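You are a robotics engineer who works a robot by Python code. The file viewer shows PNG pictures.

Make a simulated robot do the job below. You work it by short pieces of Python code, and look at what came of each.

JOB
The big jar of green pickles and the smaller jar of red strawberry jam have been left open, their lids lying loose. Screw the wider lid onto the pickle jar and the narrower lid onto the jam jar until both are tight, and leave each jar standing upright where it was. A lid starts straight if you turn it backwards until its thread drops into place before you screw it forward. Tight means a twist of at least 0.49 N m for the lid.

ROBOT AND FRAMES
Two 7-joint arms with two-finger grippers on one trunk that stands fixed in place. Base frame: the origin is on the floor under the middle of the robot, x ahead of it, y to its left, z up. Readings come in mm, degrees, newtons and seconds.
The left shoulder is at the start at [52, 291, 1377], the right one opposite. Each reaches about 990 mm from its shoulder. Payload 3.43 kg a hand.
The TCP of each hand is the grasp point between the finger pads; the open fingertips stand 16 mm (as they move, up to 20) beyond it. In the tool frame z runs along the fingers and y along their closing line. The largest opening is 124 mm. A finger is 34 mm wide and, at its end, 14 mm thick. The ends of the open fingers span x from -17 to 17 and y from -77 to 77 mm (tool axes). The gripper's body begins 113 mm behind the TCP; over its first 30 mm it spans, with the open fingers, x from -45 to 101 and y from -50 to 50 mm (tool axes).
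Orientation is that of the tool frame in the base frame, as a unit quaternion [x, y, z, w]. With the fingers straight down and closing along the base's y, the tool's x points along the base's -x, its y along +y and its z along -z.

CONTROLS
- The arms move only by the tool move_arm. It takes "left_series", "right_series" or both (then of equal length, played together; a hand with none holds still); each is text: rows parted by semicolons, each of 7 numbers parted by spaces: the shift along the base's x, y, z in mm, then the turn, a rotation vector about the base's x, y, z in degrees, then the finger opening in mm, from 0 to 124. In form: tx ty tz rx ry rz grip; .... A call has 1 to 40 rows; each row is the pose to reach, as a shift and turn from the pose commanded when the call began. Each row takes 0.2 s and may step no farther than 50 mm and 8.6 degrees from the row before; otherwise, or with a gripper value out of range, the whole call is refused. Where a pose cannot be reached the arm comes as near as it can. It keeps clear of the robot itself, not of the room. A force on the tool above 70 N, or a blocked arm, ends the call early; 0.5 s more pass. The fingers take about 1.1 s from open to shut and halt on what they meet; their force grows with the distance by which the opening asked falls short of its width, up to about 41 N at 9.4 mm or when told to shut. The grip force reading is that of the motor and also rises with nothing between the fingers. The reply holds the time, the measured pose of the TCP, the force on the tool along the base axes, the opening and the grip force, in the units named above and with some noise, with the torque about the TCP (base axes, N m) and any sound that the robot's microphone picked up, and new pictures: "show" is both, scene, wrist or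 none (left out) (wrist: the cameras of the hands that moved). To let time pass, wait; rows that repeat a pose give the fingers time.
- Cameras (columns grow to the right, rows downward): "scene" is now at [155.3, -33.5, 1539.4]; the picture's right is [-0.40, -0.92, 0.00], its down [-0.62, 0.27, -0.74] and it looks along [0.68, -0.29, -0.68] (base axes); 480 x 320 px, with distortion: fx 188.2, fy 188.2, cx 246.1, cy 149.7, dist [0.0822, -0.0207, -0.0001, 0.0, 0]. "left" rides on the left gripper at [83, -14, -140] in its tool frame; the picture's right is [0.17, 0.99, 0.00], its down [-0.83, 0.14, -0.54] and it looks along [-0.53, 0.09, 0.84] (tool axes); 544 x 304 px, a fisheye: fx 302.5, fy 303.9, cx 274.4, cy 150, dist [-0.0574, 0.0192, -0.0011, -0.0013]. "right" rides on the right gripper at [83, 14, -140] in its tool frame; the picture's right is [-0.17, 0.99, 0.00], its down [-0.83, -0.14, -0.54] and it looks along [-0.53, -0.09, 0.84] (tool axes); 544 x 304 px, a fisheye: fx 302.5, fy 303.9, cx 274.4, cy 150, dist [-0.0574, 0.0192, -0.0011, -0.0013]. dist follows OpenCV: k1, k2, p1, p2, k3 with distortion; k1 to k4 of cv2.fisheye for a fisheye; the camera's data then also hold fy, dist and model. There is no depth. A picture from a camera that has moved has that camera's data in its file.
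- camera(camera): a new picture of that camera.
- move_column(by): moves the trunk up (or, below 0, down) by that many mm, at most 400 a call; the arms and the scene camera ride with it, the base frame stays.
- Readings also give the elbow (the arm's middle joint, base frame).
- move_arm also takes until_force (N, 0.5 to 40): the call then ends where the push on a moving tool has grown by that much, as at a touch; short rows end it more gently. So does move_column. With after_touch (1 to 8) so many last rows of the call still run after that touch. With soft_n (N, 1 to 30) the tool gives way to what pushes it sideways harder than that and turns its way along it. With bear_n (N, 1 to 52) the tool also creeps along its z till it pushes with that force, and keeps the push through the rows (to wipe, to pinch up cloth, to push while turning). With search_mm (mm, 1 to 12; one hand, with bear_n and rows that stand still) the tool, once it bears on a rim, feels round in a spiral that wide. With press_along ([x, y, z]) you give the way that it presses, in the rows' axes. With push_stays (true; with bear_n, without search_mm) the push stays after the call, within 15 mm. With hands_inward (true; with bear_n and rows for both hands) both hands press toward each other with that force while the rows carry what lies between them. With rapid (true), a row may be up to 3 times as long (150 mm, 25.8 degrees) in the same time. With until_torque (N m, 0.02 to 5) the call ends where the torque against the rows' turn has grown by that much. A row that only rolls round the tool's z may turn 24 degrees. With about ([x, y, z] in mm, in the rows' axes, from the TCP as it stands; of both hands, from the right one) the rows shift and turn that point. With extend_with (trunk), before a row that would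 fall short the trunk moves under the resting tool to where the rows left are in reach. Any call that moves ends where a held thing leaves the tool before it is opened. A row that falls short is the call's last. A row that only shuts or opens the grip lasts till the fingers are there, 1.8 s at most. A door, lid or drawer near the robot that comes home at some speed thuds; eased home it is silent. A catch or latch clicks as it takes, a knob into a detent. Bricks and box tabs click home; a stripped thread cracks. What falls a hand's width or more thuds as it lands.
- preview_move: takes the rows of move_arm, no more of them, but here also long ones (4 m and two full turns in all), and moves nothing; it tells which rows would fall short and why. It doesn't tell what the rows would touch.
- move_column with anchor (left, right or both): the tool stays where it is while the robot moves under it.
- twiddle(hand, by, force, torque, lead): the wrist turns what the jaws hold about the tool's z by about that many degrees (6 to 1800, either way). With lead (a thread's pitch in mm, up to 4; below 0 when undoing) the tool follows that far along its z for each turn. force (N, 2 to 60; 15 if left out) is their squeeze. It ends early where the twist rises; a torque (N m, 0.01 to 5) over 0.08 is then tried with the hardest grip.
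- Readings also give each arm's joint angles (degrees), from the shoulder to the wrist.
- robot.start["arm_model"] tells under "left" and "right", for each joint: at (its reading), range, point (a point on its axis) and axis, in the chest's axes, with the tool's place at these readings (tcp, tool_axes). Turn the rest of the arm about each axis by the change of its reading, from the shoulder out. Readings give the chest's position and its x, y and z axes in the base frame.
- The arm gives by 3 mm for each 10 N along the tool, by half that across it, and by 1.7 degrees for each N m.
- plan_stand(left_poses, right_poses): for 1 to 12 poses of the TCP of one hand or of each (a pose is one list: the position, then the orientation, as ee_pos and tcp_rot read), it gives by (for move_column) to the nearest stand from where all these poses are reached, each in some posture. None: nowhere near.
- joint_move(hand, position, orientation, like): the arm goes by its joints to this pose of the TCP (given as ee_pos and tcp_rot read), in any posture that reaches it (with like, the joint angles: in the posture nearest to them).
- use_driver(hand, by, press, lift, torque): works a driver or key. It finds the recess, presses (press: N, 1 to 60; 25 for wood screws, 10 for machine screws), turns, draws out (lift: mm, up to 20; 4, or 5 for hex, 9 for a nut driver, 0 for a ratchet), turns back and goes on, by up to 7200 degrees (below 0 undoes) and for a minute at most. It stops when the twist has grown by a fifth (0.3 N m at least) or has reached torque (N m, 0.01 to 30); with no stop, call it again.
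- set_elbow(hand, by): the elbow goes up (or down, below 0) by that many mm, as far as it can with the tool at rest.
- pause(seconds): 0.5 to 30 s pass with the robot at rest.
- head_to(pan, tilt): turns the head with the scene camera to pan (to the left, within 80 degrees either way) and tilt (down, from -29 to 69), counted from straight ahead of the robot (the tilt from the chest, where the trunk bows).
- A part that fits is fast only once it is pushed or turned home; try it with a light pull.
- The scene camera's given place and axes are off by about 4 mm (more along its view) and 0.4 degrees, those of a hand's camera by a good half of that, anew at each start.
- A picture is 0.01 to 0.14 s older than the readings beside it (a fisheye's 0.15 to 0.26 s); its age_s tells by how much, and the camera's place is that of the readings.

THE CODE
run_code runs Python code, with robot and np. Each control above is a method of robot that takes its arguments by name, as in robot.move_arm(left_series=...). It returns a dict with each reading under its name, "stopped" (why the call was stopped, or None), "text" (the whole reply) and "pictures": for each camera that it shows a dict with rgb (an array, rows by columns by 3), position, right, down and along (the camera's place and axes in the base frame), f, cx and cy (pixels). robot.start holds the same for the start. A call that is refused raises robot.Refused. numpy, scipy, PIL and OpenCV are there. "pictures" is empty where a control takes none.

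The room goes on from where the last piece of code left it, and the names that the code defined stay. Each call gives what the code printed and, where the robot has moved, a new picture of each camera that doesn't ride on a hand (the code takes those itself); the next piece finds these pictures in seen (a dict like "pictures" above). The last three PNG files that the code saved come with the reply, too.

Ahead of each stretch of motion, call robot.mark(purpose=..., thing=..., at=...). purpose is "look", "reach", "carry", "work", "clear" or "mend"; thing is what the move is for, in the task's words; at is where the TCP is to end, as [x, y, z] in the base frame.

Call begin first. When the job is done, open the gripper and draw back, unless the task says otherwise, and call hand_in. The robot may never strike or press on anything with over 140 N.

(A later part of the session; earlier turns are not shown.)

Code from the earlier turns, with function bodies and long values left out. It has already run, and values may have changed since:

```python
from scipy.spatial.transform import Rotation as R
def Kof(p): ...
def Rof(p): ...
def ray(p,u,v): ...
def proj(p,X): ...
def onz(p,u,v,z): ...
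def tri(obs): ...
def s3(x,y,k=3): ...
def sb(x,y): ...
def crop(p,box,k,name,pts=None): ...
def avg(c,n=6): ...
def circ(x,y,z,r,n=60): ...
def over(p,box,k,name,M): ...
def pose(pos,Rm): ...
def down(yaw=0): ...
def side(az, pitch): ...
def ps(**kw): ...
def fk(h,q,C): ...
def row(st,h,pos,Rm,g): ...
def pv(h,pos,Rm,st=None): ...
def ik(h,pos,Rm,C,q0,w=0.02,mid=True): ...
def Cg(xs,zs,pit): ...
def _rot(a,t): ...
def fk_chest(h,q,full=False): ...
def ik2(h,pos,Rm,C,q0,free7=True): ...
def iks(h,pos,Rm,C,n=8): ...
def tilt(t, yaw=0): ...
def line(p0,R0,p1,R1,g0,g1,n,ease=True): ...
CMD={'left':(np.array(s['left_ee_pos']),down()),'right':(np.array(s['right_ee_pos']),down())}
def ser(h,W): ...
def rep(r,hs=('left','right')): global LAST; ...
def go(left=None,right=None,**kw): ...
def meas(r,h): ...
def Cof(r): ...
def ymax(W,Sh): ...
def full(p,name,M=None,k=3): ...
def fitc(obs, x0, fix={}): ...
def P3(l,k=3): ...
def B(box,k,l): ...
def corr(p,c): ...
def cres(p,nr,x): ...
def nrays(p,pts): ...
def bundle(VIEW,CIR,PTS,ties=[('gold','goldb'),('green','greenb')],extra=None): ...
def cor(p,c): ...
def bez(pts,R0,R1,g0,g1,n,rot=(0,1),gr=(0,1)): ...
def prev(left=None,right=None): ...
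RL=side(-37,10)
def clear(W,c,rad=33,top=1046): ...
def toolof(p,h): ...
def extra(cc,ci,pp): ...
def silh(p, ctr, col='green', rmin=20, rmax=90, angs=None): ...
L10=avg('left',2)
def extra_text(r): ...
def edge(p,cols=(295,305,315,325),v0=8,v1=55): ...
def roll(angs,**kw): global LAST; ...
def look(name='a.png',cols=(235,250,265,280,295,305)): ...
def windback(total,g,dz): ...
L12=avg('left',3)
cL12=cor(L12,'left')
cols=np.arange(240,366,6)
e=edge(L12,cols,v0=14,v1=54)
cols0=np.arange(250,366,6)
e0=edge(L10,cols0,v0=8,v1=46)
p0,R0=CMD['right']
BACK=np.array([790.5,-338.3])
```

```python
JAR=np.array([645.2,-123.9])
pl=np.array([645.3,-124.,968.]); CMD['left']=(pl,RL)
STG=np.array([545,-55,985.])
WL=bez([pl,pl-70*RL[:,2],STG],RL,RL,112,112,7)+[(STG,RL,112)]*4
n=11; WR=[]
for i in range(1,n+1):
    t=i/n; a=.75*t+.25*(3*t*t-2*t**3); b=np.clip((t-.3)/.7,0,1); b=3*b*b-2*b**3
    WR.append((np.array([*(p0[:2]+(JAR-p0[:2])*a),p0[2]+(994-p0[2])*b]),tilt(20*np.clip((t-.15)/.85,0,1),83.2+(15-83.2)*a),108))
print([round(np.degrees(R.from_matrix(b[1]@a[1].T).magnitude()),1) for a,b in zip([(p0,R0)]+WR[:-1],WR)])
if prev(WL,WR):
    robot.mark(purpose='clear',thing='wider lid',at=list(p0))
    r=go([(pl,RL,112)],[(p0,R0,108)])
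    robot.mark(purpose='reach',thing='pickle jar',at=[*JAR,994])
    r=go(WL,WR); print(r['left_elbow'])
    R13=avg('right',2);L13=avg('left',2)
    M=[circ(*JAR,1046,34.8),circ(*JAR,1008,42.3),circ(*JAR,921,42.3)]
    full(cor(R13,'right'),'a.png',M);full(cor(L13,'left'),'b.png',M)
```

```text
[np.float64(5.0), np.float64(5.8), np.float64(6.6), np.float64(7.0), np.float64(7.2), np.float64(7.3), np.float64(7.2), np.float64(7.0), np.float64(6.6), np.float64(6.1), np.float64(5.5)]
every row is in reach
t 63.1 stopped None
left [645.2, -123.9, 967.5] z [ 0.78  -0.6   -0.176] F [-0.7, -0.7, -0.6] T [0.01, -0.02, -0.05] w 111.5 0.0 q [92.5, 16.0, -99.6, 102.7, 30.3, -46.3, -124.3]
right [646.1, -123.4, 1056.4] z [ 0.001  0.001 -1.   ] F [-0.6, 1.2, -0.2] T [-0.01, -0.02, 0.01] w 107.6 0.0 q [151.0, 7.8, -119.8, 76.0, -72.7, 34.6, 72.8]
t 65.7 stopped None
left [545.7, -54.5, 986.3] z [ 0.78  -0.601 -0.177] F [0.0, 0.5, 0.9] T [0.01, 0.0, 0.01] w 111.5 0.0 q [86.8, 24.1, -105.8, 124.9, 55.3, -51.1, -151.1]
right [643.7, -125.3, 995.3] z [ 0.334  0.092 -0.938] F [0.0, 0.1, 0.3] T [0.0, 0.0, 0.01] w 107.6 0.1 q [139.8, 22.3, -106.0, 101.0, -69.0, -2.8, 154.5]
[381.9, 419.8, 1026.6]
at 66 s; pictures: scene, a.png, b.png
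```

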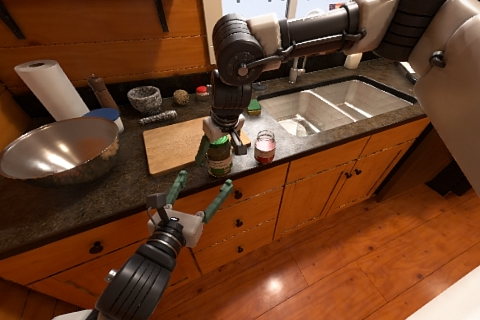

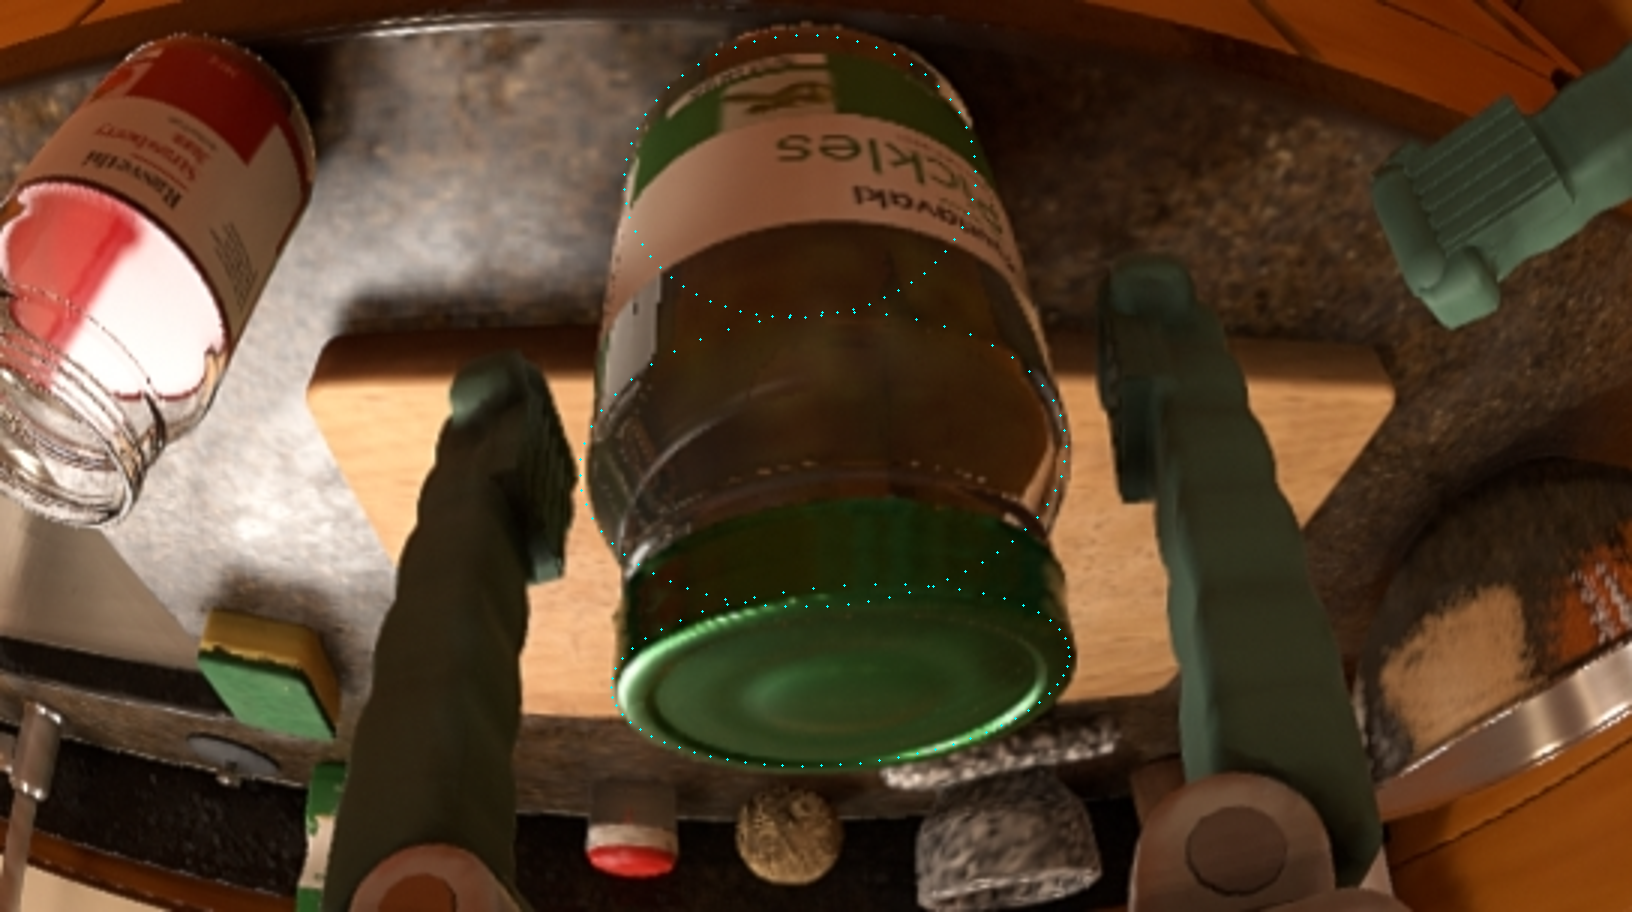

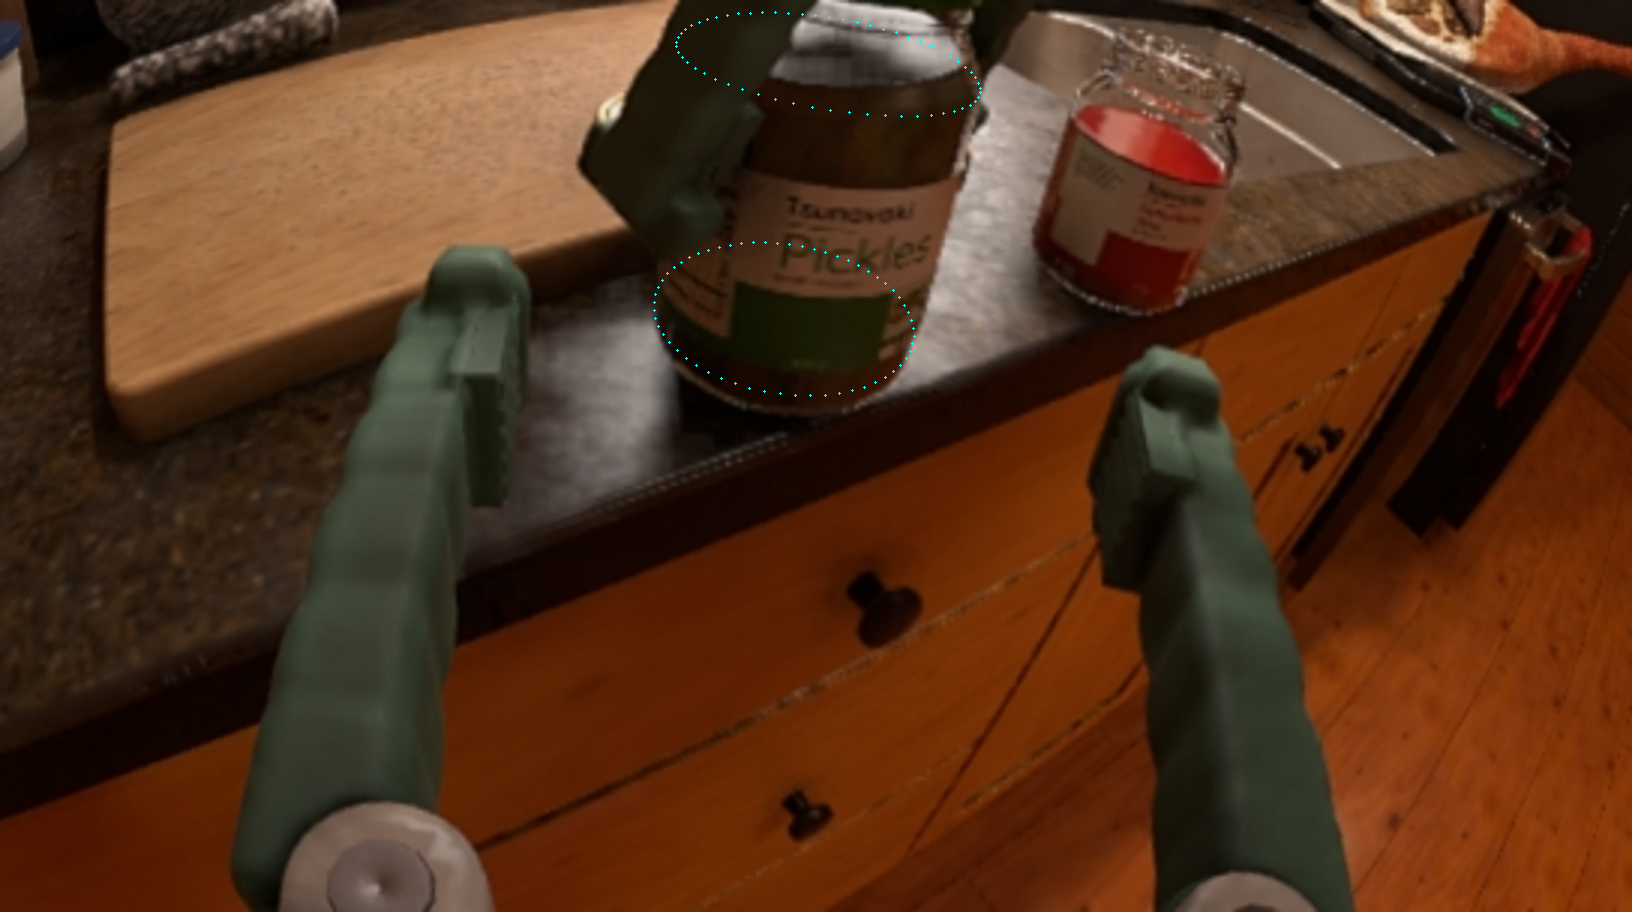

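```python
p0,R0=CMD['right']
top=np.array([*BACK,p0[2]+10])
WR=bez([p0,p0+[0,0,75],[645,-130,1065],[740,-180,1065],[785,-310,1065],[*BACK,1055],top],R0,tilt(20,0),0,0,15,rot=(.2,.8))
for w in WR: print(w[0].round(), round(np.linalg.norm(w[0][:2]-[631,-283])))
if prev(right=WR):
    r=go(right=[(p0,R0,0)])
    if 78<r['right_gripper_width']<90:
        robot.mark(purpose='carry',thing='pickle jar',at=[*BACK,994])
        r=go(right=WR)
        r=go(right=[(top+[0,0,-d],tilt(20,0),0) for d in (4,7,9,11,13,15,17,19)],until_force=8)
        full(avg('right',2),'a.png');full(avg('left',2),'b.png')
```

```text
[ 645. -124. 1004.] 160
[ 646. -125. 1019.] 159
[ 649. -128. 1038.] 156
[ 662. -139. 1053.] 147
[ 680. -158. 1060.] 135
[ 699. -179. 1062.] 125
[ 718. -202. 1062.] 119
[ 735. -227. 1062.] 118
[ 751. -252. 1060.] 124
[ 765. -277. 1056.] 134
[ 776. -300. 1051.] 146
[ 785. -320. 1042.] 158
[ 789. -333. 1028.] 166
[ 790. -338. 1014.] 169
[ 790. -338. 1004.] 169
every row is in reach
t 66.9 stopped None
left [545.9, -54.4, 986.1] z [ 0.78  -0.601 -0.177] F [0.4, 0.8, -0.2] T [0.0, -0.01, 0.01] w 111.5 0.0 q [86.8, 24.1, -105.8, 124.9, 55.3, -51.1, -151.1]
right [644.0, -125.6, 995.2] z [ 0.332  0.092 -0.939] F [0.3, 0.4, -0.4] T [-0.03, -0.1, 0.0] w 83.4 39.1 q [139.8, 22.3, -105.9, 101.0, -69.0, -2.8, 154.2]
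t 71.1 stopped None
left [545.5, -55.4, 985.4] z [ 0.782 -0.597 -0.178] F [0.1, -0.2, -0.6] T [-0.01, 0.02, 0.03] w 111.5 0.0 q [86.7, 24.2, -105.9, 124.8, 55.3, -50.9, -151.0]
right [790.9, -339.2, 1003.7] z [ 0.348  0.002 -0.937] F [0.7, -0.1, -9.7] T [0.0, 0.04, 0.02] w 83.4 39.3 q [138.4, 29.6, -113.4, 66.8, -65.8, 7.0, 129.5]
t 72.9 stopped stopped in row 7 (right hand): the force on the tool changed by as much as was asked; the commanded pose now lies on the row's line, as far along as the tool got
left [545.3, -55.4, 985.4] z [ 0.782 -0.597 -0.178] F [-0.6, -0.4, -0.7] T [0.01, -0.02, -0.01] w 111.5 0.2 q [86.7, 24.2, -105.9, 124.7, 55.3, -50.9, -151.0]
right [789.7, -339.0, 994.6] z [ 0.347  0.002 -0.938] F [0.3, -0.6, -7.4] T [0.05, 0.01, 0.0] w 83.4 39.4 q [137.3, 29.8, -113.0, 67.2, -65.3, 6.2, 129.6]
at 73 s; pictures: scene, a.png, b.png
```

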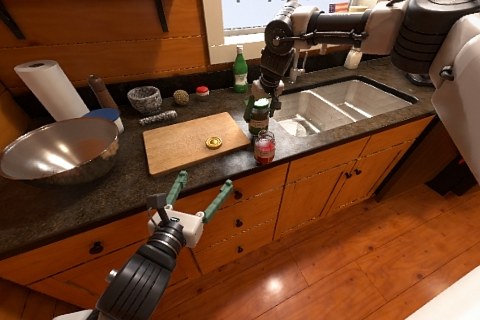

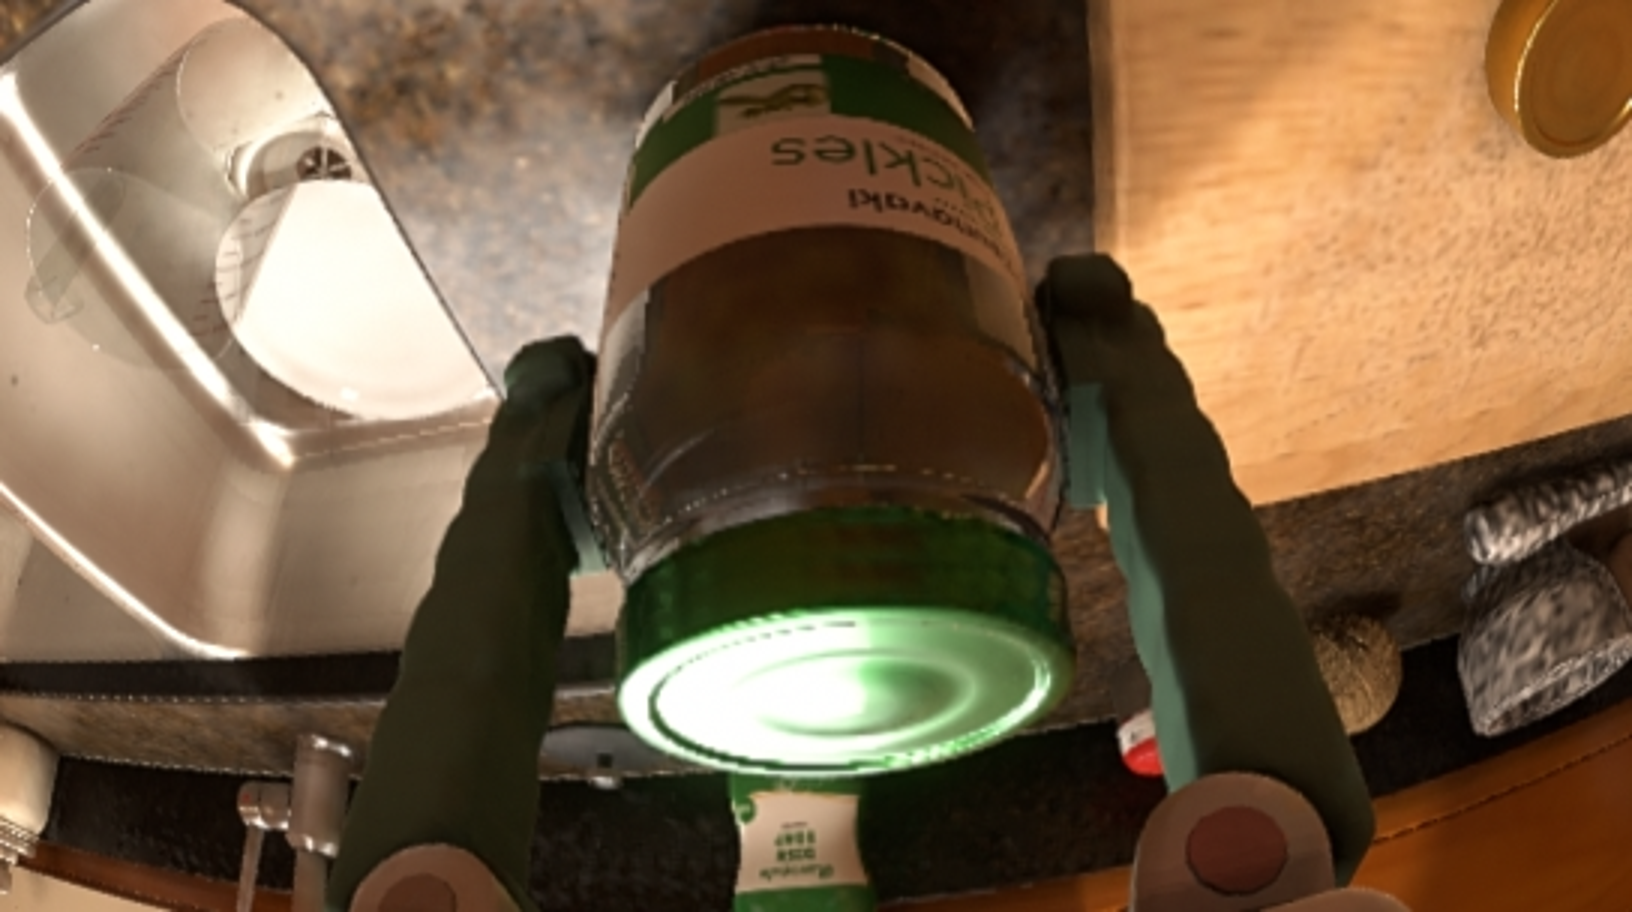

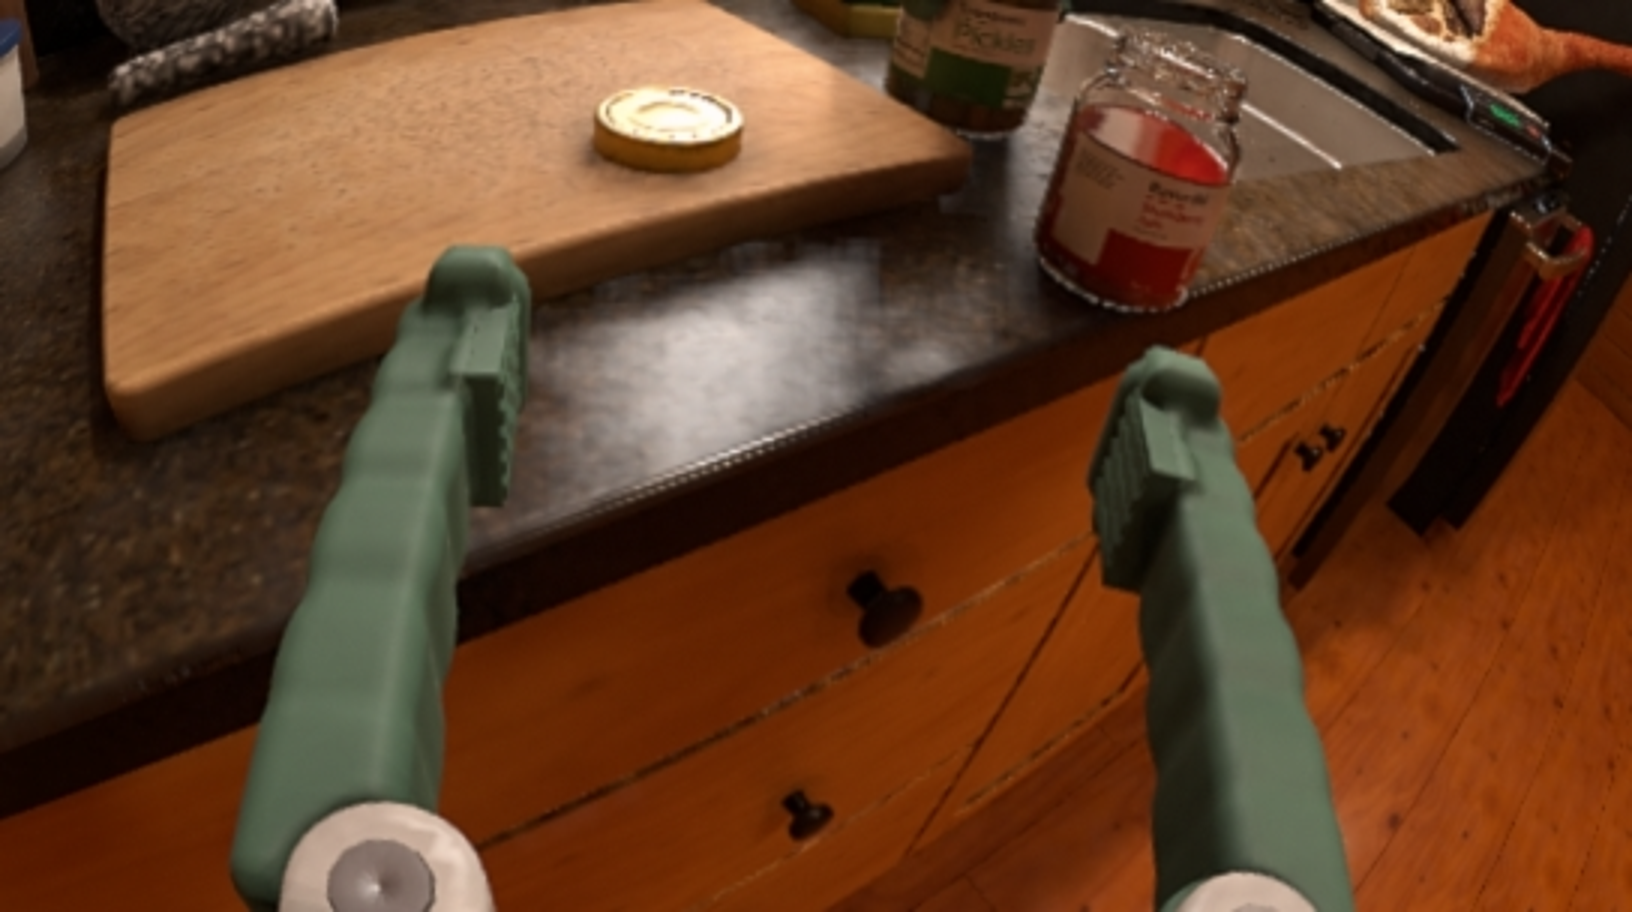

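```python
p0=np.array([790.,-338.8,994.5]); CMD['right']=(p0,tilt(20,0)); R0=tilt(20,0)
GOLD=np.array([749.,-134.2]); JAM=np.array([631.5,-283.2]); YG=135
n=21
path=bez([p0,p0+[-12,0,70],p0+[-35,0,125],[735,-270,1115],[735,-170,1060],[*GOLD,1020],[*GOLD,985]],R0,R0,108,78,n,gr=(.45,.9))
WR=[]
for i,(p,_,g) in enumerate(path):
    t=(i+1)/n; a=np.clip((t-.15)/.85,0,1); a=.8*a+.2*(3*a*a-2*a**3); b=np.clip((t-.35)/.6,0,1)
    WR.append((p,tilt(20*(1-b))@R.from_euler('z',-YG*a,degrees=True).as_matrix(),g))
print([round(np.degrees(R.from_matrix(b[1]@a[1].T).magnitude()),1) for a,b in zip([(p0,R0)]+WR[:-1],WR)],np.abs(WR[-1][1]-down(YG)).max())
print(clear(WR,p0[:2],35,1047))
RJ=side(-50,10); HJ=np.array([*JAM,962.]); PJ=HJ-85*RJ[:,2]
pl=CMD['left'][0]
WL=[(pl,RL,112)]*7+bez([pl,[530,-130,988],PJ-35*RJ[:,2],PJ],RL,RJ,112,94,14)
prev(WL,WR)
```

```text
[np.float64(0.0), np.float64(0.0), np.float64(0.0), np.float64(5.3), np.float64(6.7), np.float64(7.1), np.float64(7.4), np.float64(7.8), np.float64(8.1), np.float64(8.3), np.float64(8.4), np.float64(8.5), np.float64(8.5), np.float64(8.4), np.float64(8.3), np.float64(8.1), np.float64(7.9), np.float64(7.6), np.float64(7.3), np.float64(6.9), np.float64(6.3)] 0.0
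9.21275995347119
right hand would fall short: row 19, 20, 21 (row 19: the arm would meet the robot's body; short by 12.0 mm and 7.0 degrees; the last pose is in reach with the trunk moved by 50.0 mm; with extend_with the robot looks for a place from which the rows are in reach)
at 73 s; pictures: scene
```

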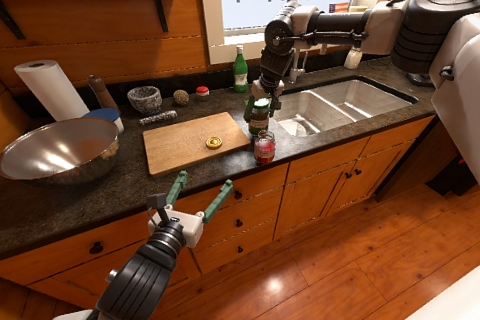

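```python
def toGold(YG,n,zend=985,tl=0):
    path=bez([p0,p0+[-12,0,80],p0+[-35,0,140],[735,-280,1130],[735,-170,1060],[*GOLD,1020],[*GOLD,zend]],R0,R0,108,78,n,gr=(.45,.9))
    W=[]
    for i,(p,_,g) in enumerate(path):
        t=(i+1)/n; a=np.clip((t-.15)/.85,0,1); a=.8*a+.2*(3*a*a-2*a**3); b=np.clip((t-.35)/.6,0,1)
        W.append((p,tilt(20*(1-b)+tl*b)@R.from_euler('z',-YG*a,degrees=True).as_matrix(),g))
    return W
for YG_ in (0,45,90,135):
    W=toGold(YG_,21); W+= [(np.array([*GOLD,z]),W[-1][1],78) for z in (970,955)]
    print(YG_,round(clear(W,p0[:2],35,1047)),end=' '); prev(right=W)
```

```text
0 14 right hand would fall short: row 19, 20, 21, 22, 23 (row 19: the arm would meet the robot's body; short by 12.0 mm and 2.0 degrees; the last pose is in reach with the trunk moved by 50.0 mm; with extend_with the robot looks for a place from which the rows are in reach)
45 14 right hand would fall short: row 19, 20, 21, 22, 23 (row 19: the arm would meet the robot's body; short by 12.0 mm and 3.0 degrees; the last pose is in reach with the trunk moved by 50.0 mm; with extend_with the robot looks for a place from which the rows are in reach)
90 14 right hand would fall short: row 19, 20, 21, 22, 23 (row 19: the arm would meet the robot's body; short by 12.0 mm and 5.0 degrees; the last pose is in reach with the trunk moved by 50.0 mm; with extend_with the robot looks for a place from which the rows are in reach)
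135 14 right hand would fall short: row 19, 20, 21, 22, 23 (row 19: the arm would meet the robot's body; short by 12.0 mm and 7.0 degrees; another posture of the arm reaches the last pose; with extend_with the robot looks for a place from which the rows are in reach)
at 73 s; pictures: scene
```

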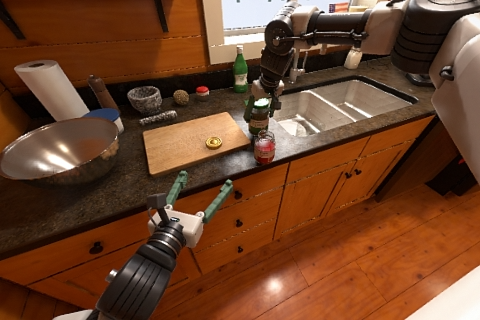

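```python
print(ps(right_poses=[pose([*GOLD,955],down(135))]))
print(ps(right_poses=[pose([*GOLD,955],down(135)),pose([*JAM,1028],down(255)),pose([*JAM,1028],down(0))],left_poses=[pose(HJ,RJ)]))
print(ps(right_poses=[pose([*GOLD,955],down(45))]))
W=toGold(135,21); W+= [(np.array([*GOLD,z]),W[-1][1],78) for z in (970,955)]
print([w[0].round().tolist() for w in W[14:]])
try: print(robot.preview_move(right_series=ser('right',W),extend_with='trunk')['text'])
except Exception as e: print(e)
# where does the limit lie?
for y in (-213,-190,-170,-155,-145,-134):
    GOLDs=GOLD.copy(); GOLD=np.array([749.,y]); W=toGold(90,21); W+= [(np.array([*GOLD,z]),W[-1][1],78) for z in (970,955)]; GOLD=GOLDs
    print(y,end=' ');prev(right=W)
```

```text
0.0
0.0
None
[[743.0, -175.0, 1047.0], [744.0, -162.0, 1035.0], [746.0, -151.0, 1023.0], [747.0, -143.0, 1011.0], [748.0, -137.0, 1001.0], [749.0, -135.0, 991.0], [749.0, -134.0, 985.0], [749.0, -134.0, 970.0], [749.0, -134.0, 955.0]]
right hand would fall short: row 19, 20, 21, 22, 23 (row 19: the arm would meet the robot's body; short by 12.0 mm and 7.0 degrees; another posture of the arm reaches the last pose; with extend_with the robot looks for a place from which the rows are in reach)
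-213 every row is in reach
-190 every row is in reach
-170 every row is in reach
-155 every row is in reach
-145 every row is in reach
-134 right hand would fall short: row 19, 20, 21, 22, 23 (row 19: the arm would meet the robot's body; short by 12.0 mm and 5.0 degrees; the last pose is in reach with the trunk moved by 50.0 mm; with extend_with the robot looks for a place from which the rows are in reach)
at 73 s; pictures: scene
```

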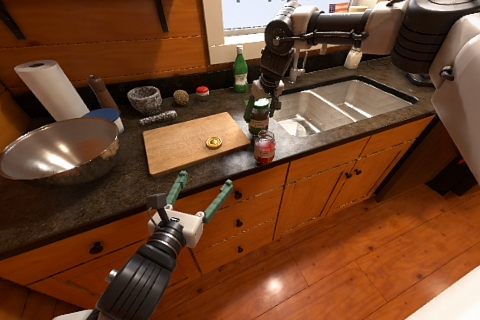

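```python
def toGold2(YG,n,G,ctrl,zend=975):
    path=bez([p0,p0+[-12,0,80],p0+[-35,0,140],*ctrl,[*G,zend]],R0,R0,108,80,n,gr=(.45,.9))
    W=[]
    for i,(p,_,g) in enumerate(path):
        t=(i+1)/n; a=np.clip((t-.12)/.88,0,1); a=.9*a+.1*(3*a*a-2*a**3); b=np.clip((t-.35)/.6,0,1)
        W.append((p,tilt(20*(1-b))@R.from_euler('z',-YG*a,degrees=True).as_matrix(),g))
    return W
for YG_,n in ((90,16),(135,20),(180,26)):
  for G in ([749,-134.2],[749,-138],[749,-142],[749,-146]):
    W=toGold2(YG_,n,G,[[735,-290,1140],[735,-210,1040],[745,-160,985]],972); W+= [(np.array([*G,z]),W[-1][1],80) for z in (963,954)]
    print(YG_,G,round(clear(W,p0[:2],35,1047)),end=' ');prev(right=W)
```

```text
90 [749, -134.2] 15 every row is in reach
90 [749, -138] 15 every row is in reach
90 [749, -142] 15 every row is in reach
90 [749, -146] 16 every row is in reach
135 [749, -134.2] 14 every row is in reach
135 [749, -138] 15 every row is in reach
135 [749, -142] 15 every row is in reach
135 [749, -146] 15 every row is in reach
180 [749, -134.2] 13 every row is in reach
180 [749, -138] 13 every row is in reach
180 [749, -142] 13 every row is in reach
180 [749, -146] 13 every row is in reach
at 73 s; pictures: scene
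```

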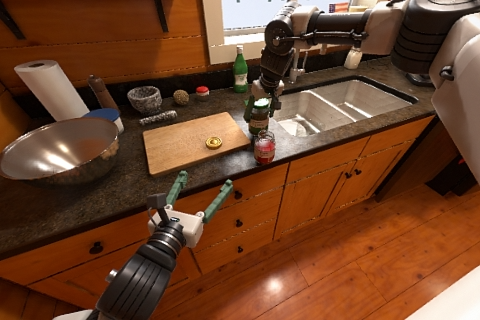

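```python
WR=toGold2(135,21,GOLD,[[735,-290,1145],[735,-210,1040],[745,-160,988]],973)
print(max(np.degrees(R.from_matrix(b[1]@a[1].T).magnitude()) for a,b in zip([(p0,R0)]+WR[:-1],WR)),clear(WR,p0[:2],35,1047),clear(WR,GOLD,30,947))
if prev(WL,WR):
    robot.mark(purpose='clear',thing='pickle jar',at=list(p0))
    r=go(right=[(p0,R0,108)])
    robot.mark(purpose='reach',thing='narrower lid',at=[*GOLD,956])
    r=go(WL,WR); print(r['left_elbow'],extra_text(r))
    R14=avg('right',3);L14=avg('left',3)
    M=[circ(*GOLD,946,29.5),circ(*GOLD,935,29.5),circ(*JAM,1014.5,27.4),circ(*JAM,921,34.5),circ(*JAM,985,34.5)]
    full(cor(R14,'right'),'a.png',M);full(cor(L14,'left'),'b.png',M)
```

```text
7.830831566869024 15.422746649239336 12.186003690722364
every row is in reach
t 74.4 stopped None
left [545.7, -54.5, 985.3] z [ 0.781 -0.6   -0.175] F [-0.5, -0.6, 0.7] T [0.0, -0.01, 0.03] w 111.5 0.0 q [86.7, 24.2, -105.9, 124.7, 55.3, -50.9, -151.0]
right [789.8, -339.1, 993.6] z [ 0.347  0.002 -0.938] F [-0.2, 0.5, -0.4] T [0.03, 0.02, 0.02] w 107.8 0.2 q [137.1, 29.6, -113.0, 66.5, -65.1, 6.3, 129.3]
t 79.8 stopped None
left [579.9, -217.7, 978.7] z [ 0.627 -0.757 -0.181] F [0.5, 0.0, 0.2] T [0.02, 0.01, 0.02] w 93.9 0.1 q [92.7, 8.7, -99.6, 101.0, 21.6, -41.5, -121.1]
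right [750.3, -135.6, 971.6] z [-0.004  0.002 -1.   ] F [0.7, 0.8, 0.6] T [0.0, 0.0, 0.0] w 79.6 0.1 q [138.9, -7.4, -146.6, 44.1, -54.7, 53.4, 15.2]
[422.0, 316.2, 1058.0] ["right joints allow a turn about the tool's z of: [0.0, -190.0]"]
at 80 s; pictures: scene, a.png, b.png
```

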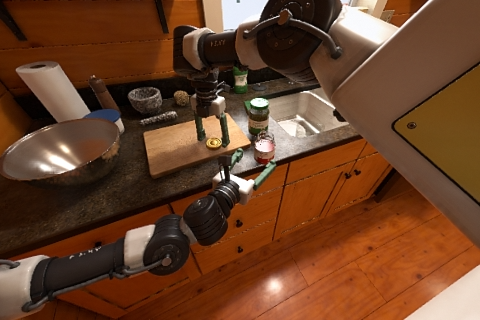

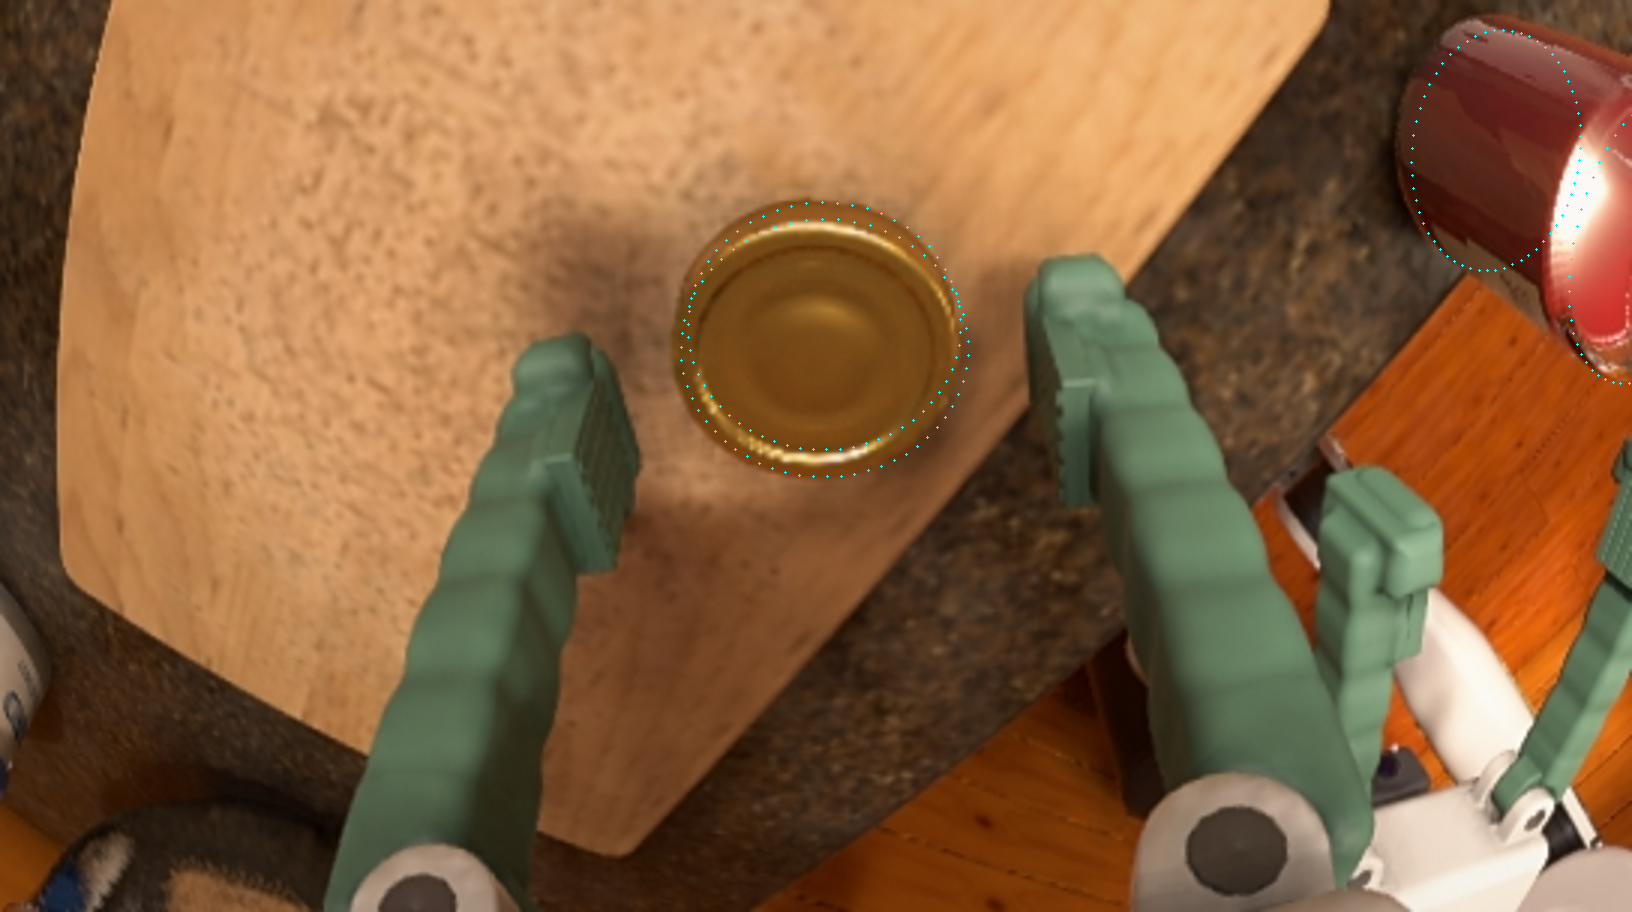

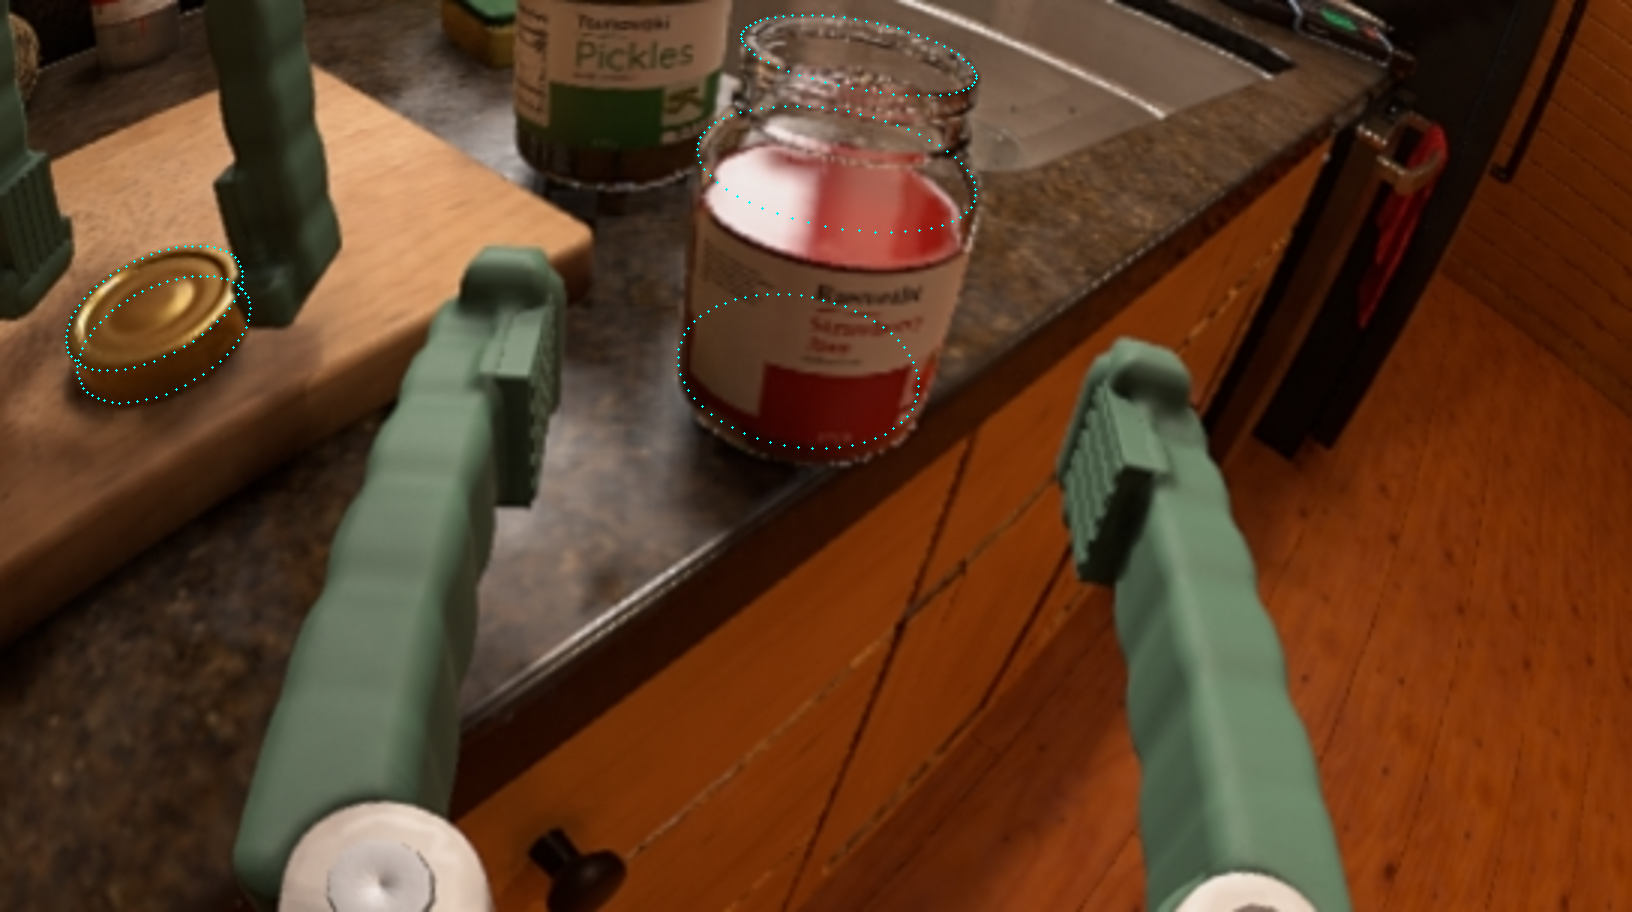

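```python
cR14=cor(R14,'right');t14,Rt14=toolof(R14,'right');tl,Rtl=toolof(L14,'left');cL14=cor(L14,'left')
crop(R14,(215,58,335,168),9,'a.png')
near=P3([(700,258),(750,212),(818,198),(885,212),(935,255)]); far=P3([(672,350),(690,415),(745,463),(815,478),(885,463),(940,415),(962,345)])
b,res=fitc([(cR14,near)],[749,-134,935,29.6],{'z':935,'r':29.7}); print(b,res,(b[:3]-t14)@Rt14)
a,res=fitc([(cR14,far)],[749,-134,945,29.6],{'z':945,'r':29.7}); print(a,res,(a[:3]-t14)@Rt14)
print(t14,tl,Rtl[:,2],(np.array([*JAM,962])-tl)@Rtl)
crop(L14,(220,0,340,165),6,'b.png',[(proj(cL14,m),(0,255,255)) for m in M[2:]])
```

```text
[ 750.6 -134.3  935.    29.7] [-0.   0.2 -0.3  0.1  0.1] [ 1.80874966 -0.61137921 36.68815171]
[ 749.8 -132.3  945.    29.7] [ 0.1  0.4  0.2 -0.2 -0.  -0.   0.6] [-0.24012592 -1.42691447 26.69927947]
[ 749.11203384 -133.55568309  971.69930452] [ 577.07977067 -217.7336669   976.36378831] [ 0.62685718 -0.7576577  -0.18185482] [ 1.34573496 -0.19410083 86.32690678]
at 80 s; pictures: a.png, b.png
```

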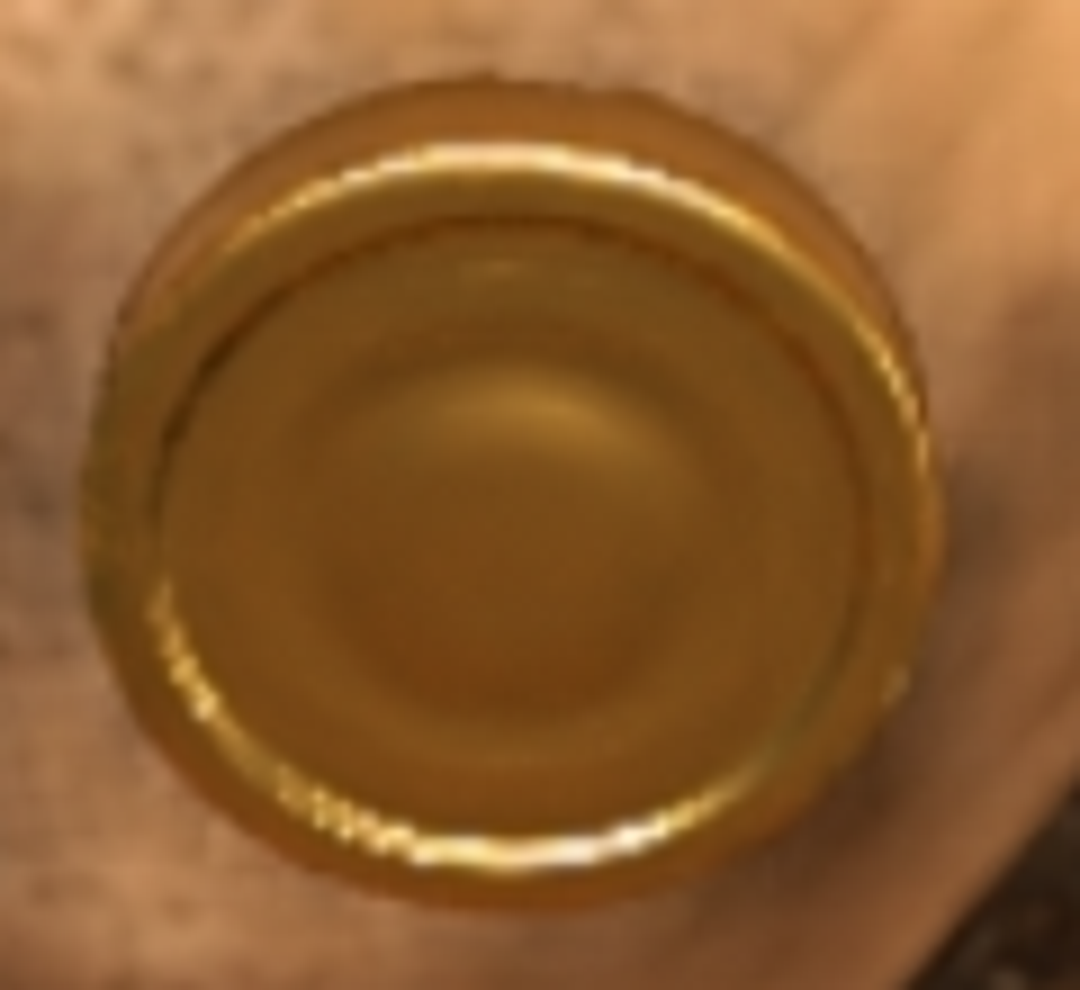

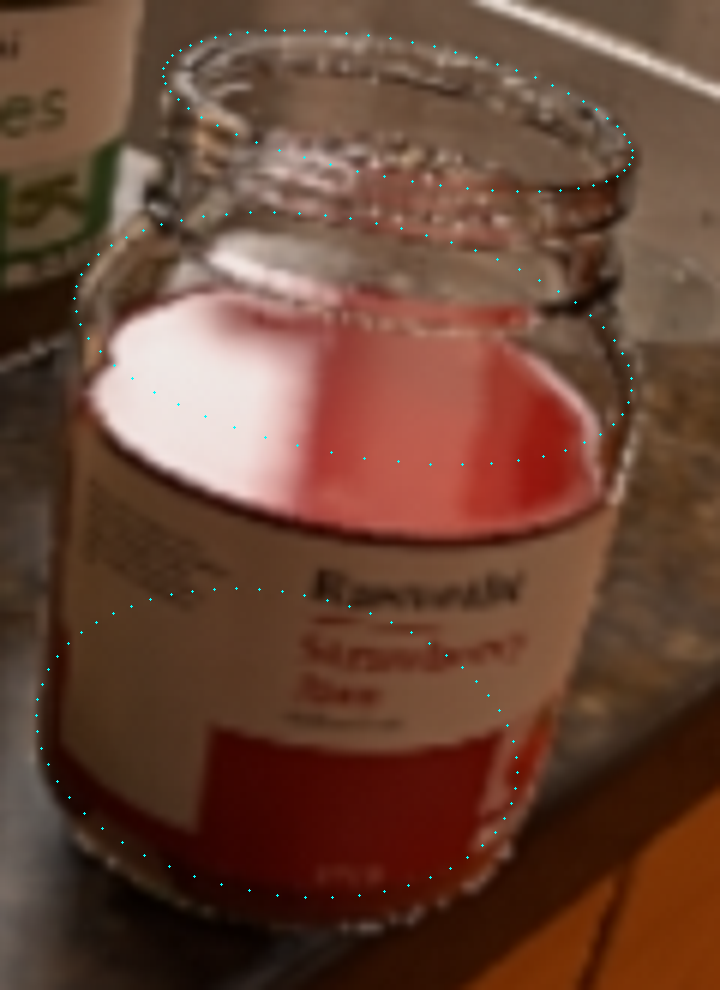

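```python
pg,Rg=CMD['right']; G=pg[:2]+[1.0,0.1]
WR=[(np.array([*G,z]),Rg,g) for z,g in((971,78),(967,75),(963,73),(960,72),(958,72),(957.4,72),(957.4,72))]
HJ2=HJ+[0.2,-0.8,0]
WL=bez([PJ,HJ2],RJ,RJ,94,88,7)
WR+=[(WR[-1][0],Rg,0)]; WL+=[(HJ2,RJ,0)]
if prev(WL,WR):
    robot.mark(purpose='reach',thing='narrower lid',at=[*G,956])
    r=go(WL,WR); print(extra_text(r))
    R15=avg('right',2);L15=avg('left',2)
    full(cor(R15,'right'),'a.png');full(cor(L15,'left'),'b.png',M[2:])
```

```text
every row is in reach
t 82.6 stopped None
left [632.3, -282.9, 963.5] z [ 0.626 -0.76  -0.177] F [0.2, 0.6, 0.2] T [-0.02, 0.02, 0.01] w 68.5 39.5 q [92.7, -1.6, -96.5, 81.7, 15.5, -33.0, -115.7]
right [749.5, -134.7, 958.0] z [-0.003  0.003 -1.   ] F [-1.4, 0.1, 0.7] T [0.01, 0.01, 0.0] w 60.6 40.7 q [137.0, -7.4, -144.7, 42.3, -57.1, 51.6, 12.9]
["right joints allow a turn about the tool's z of: [0.0, -190.0]"]
at 83 s; pictures: scene, a.png, b.png
```

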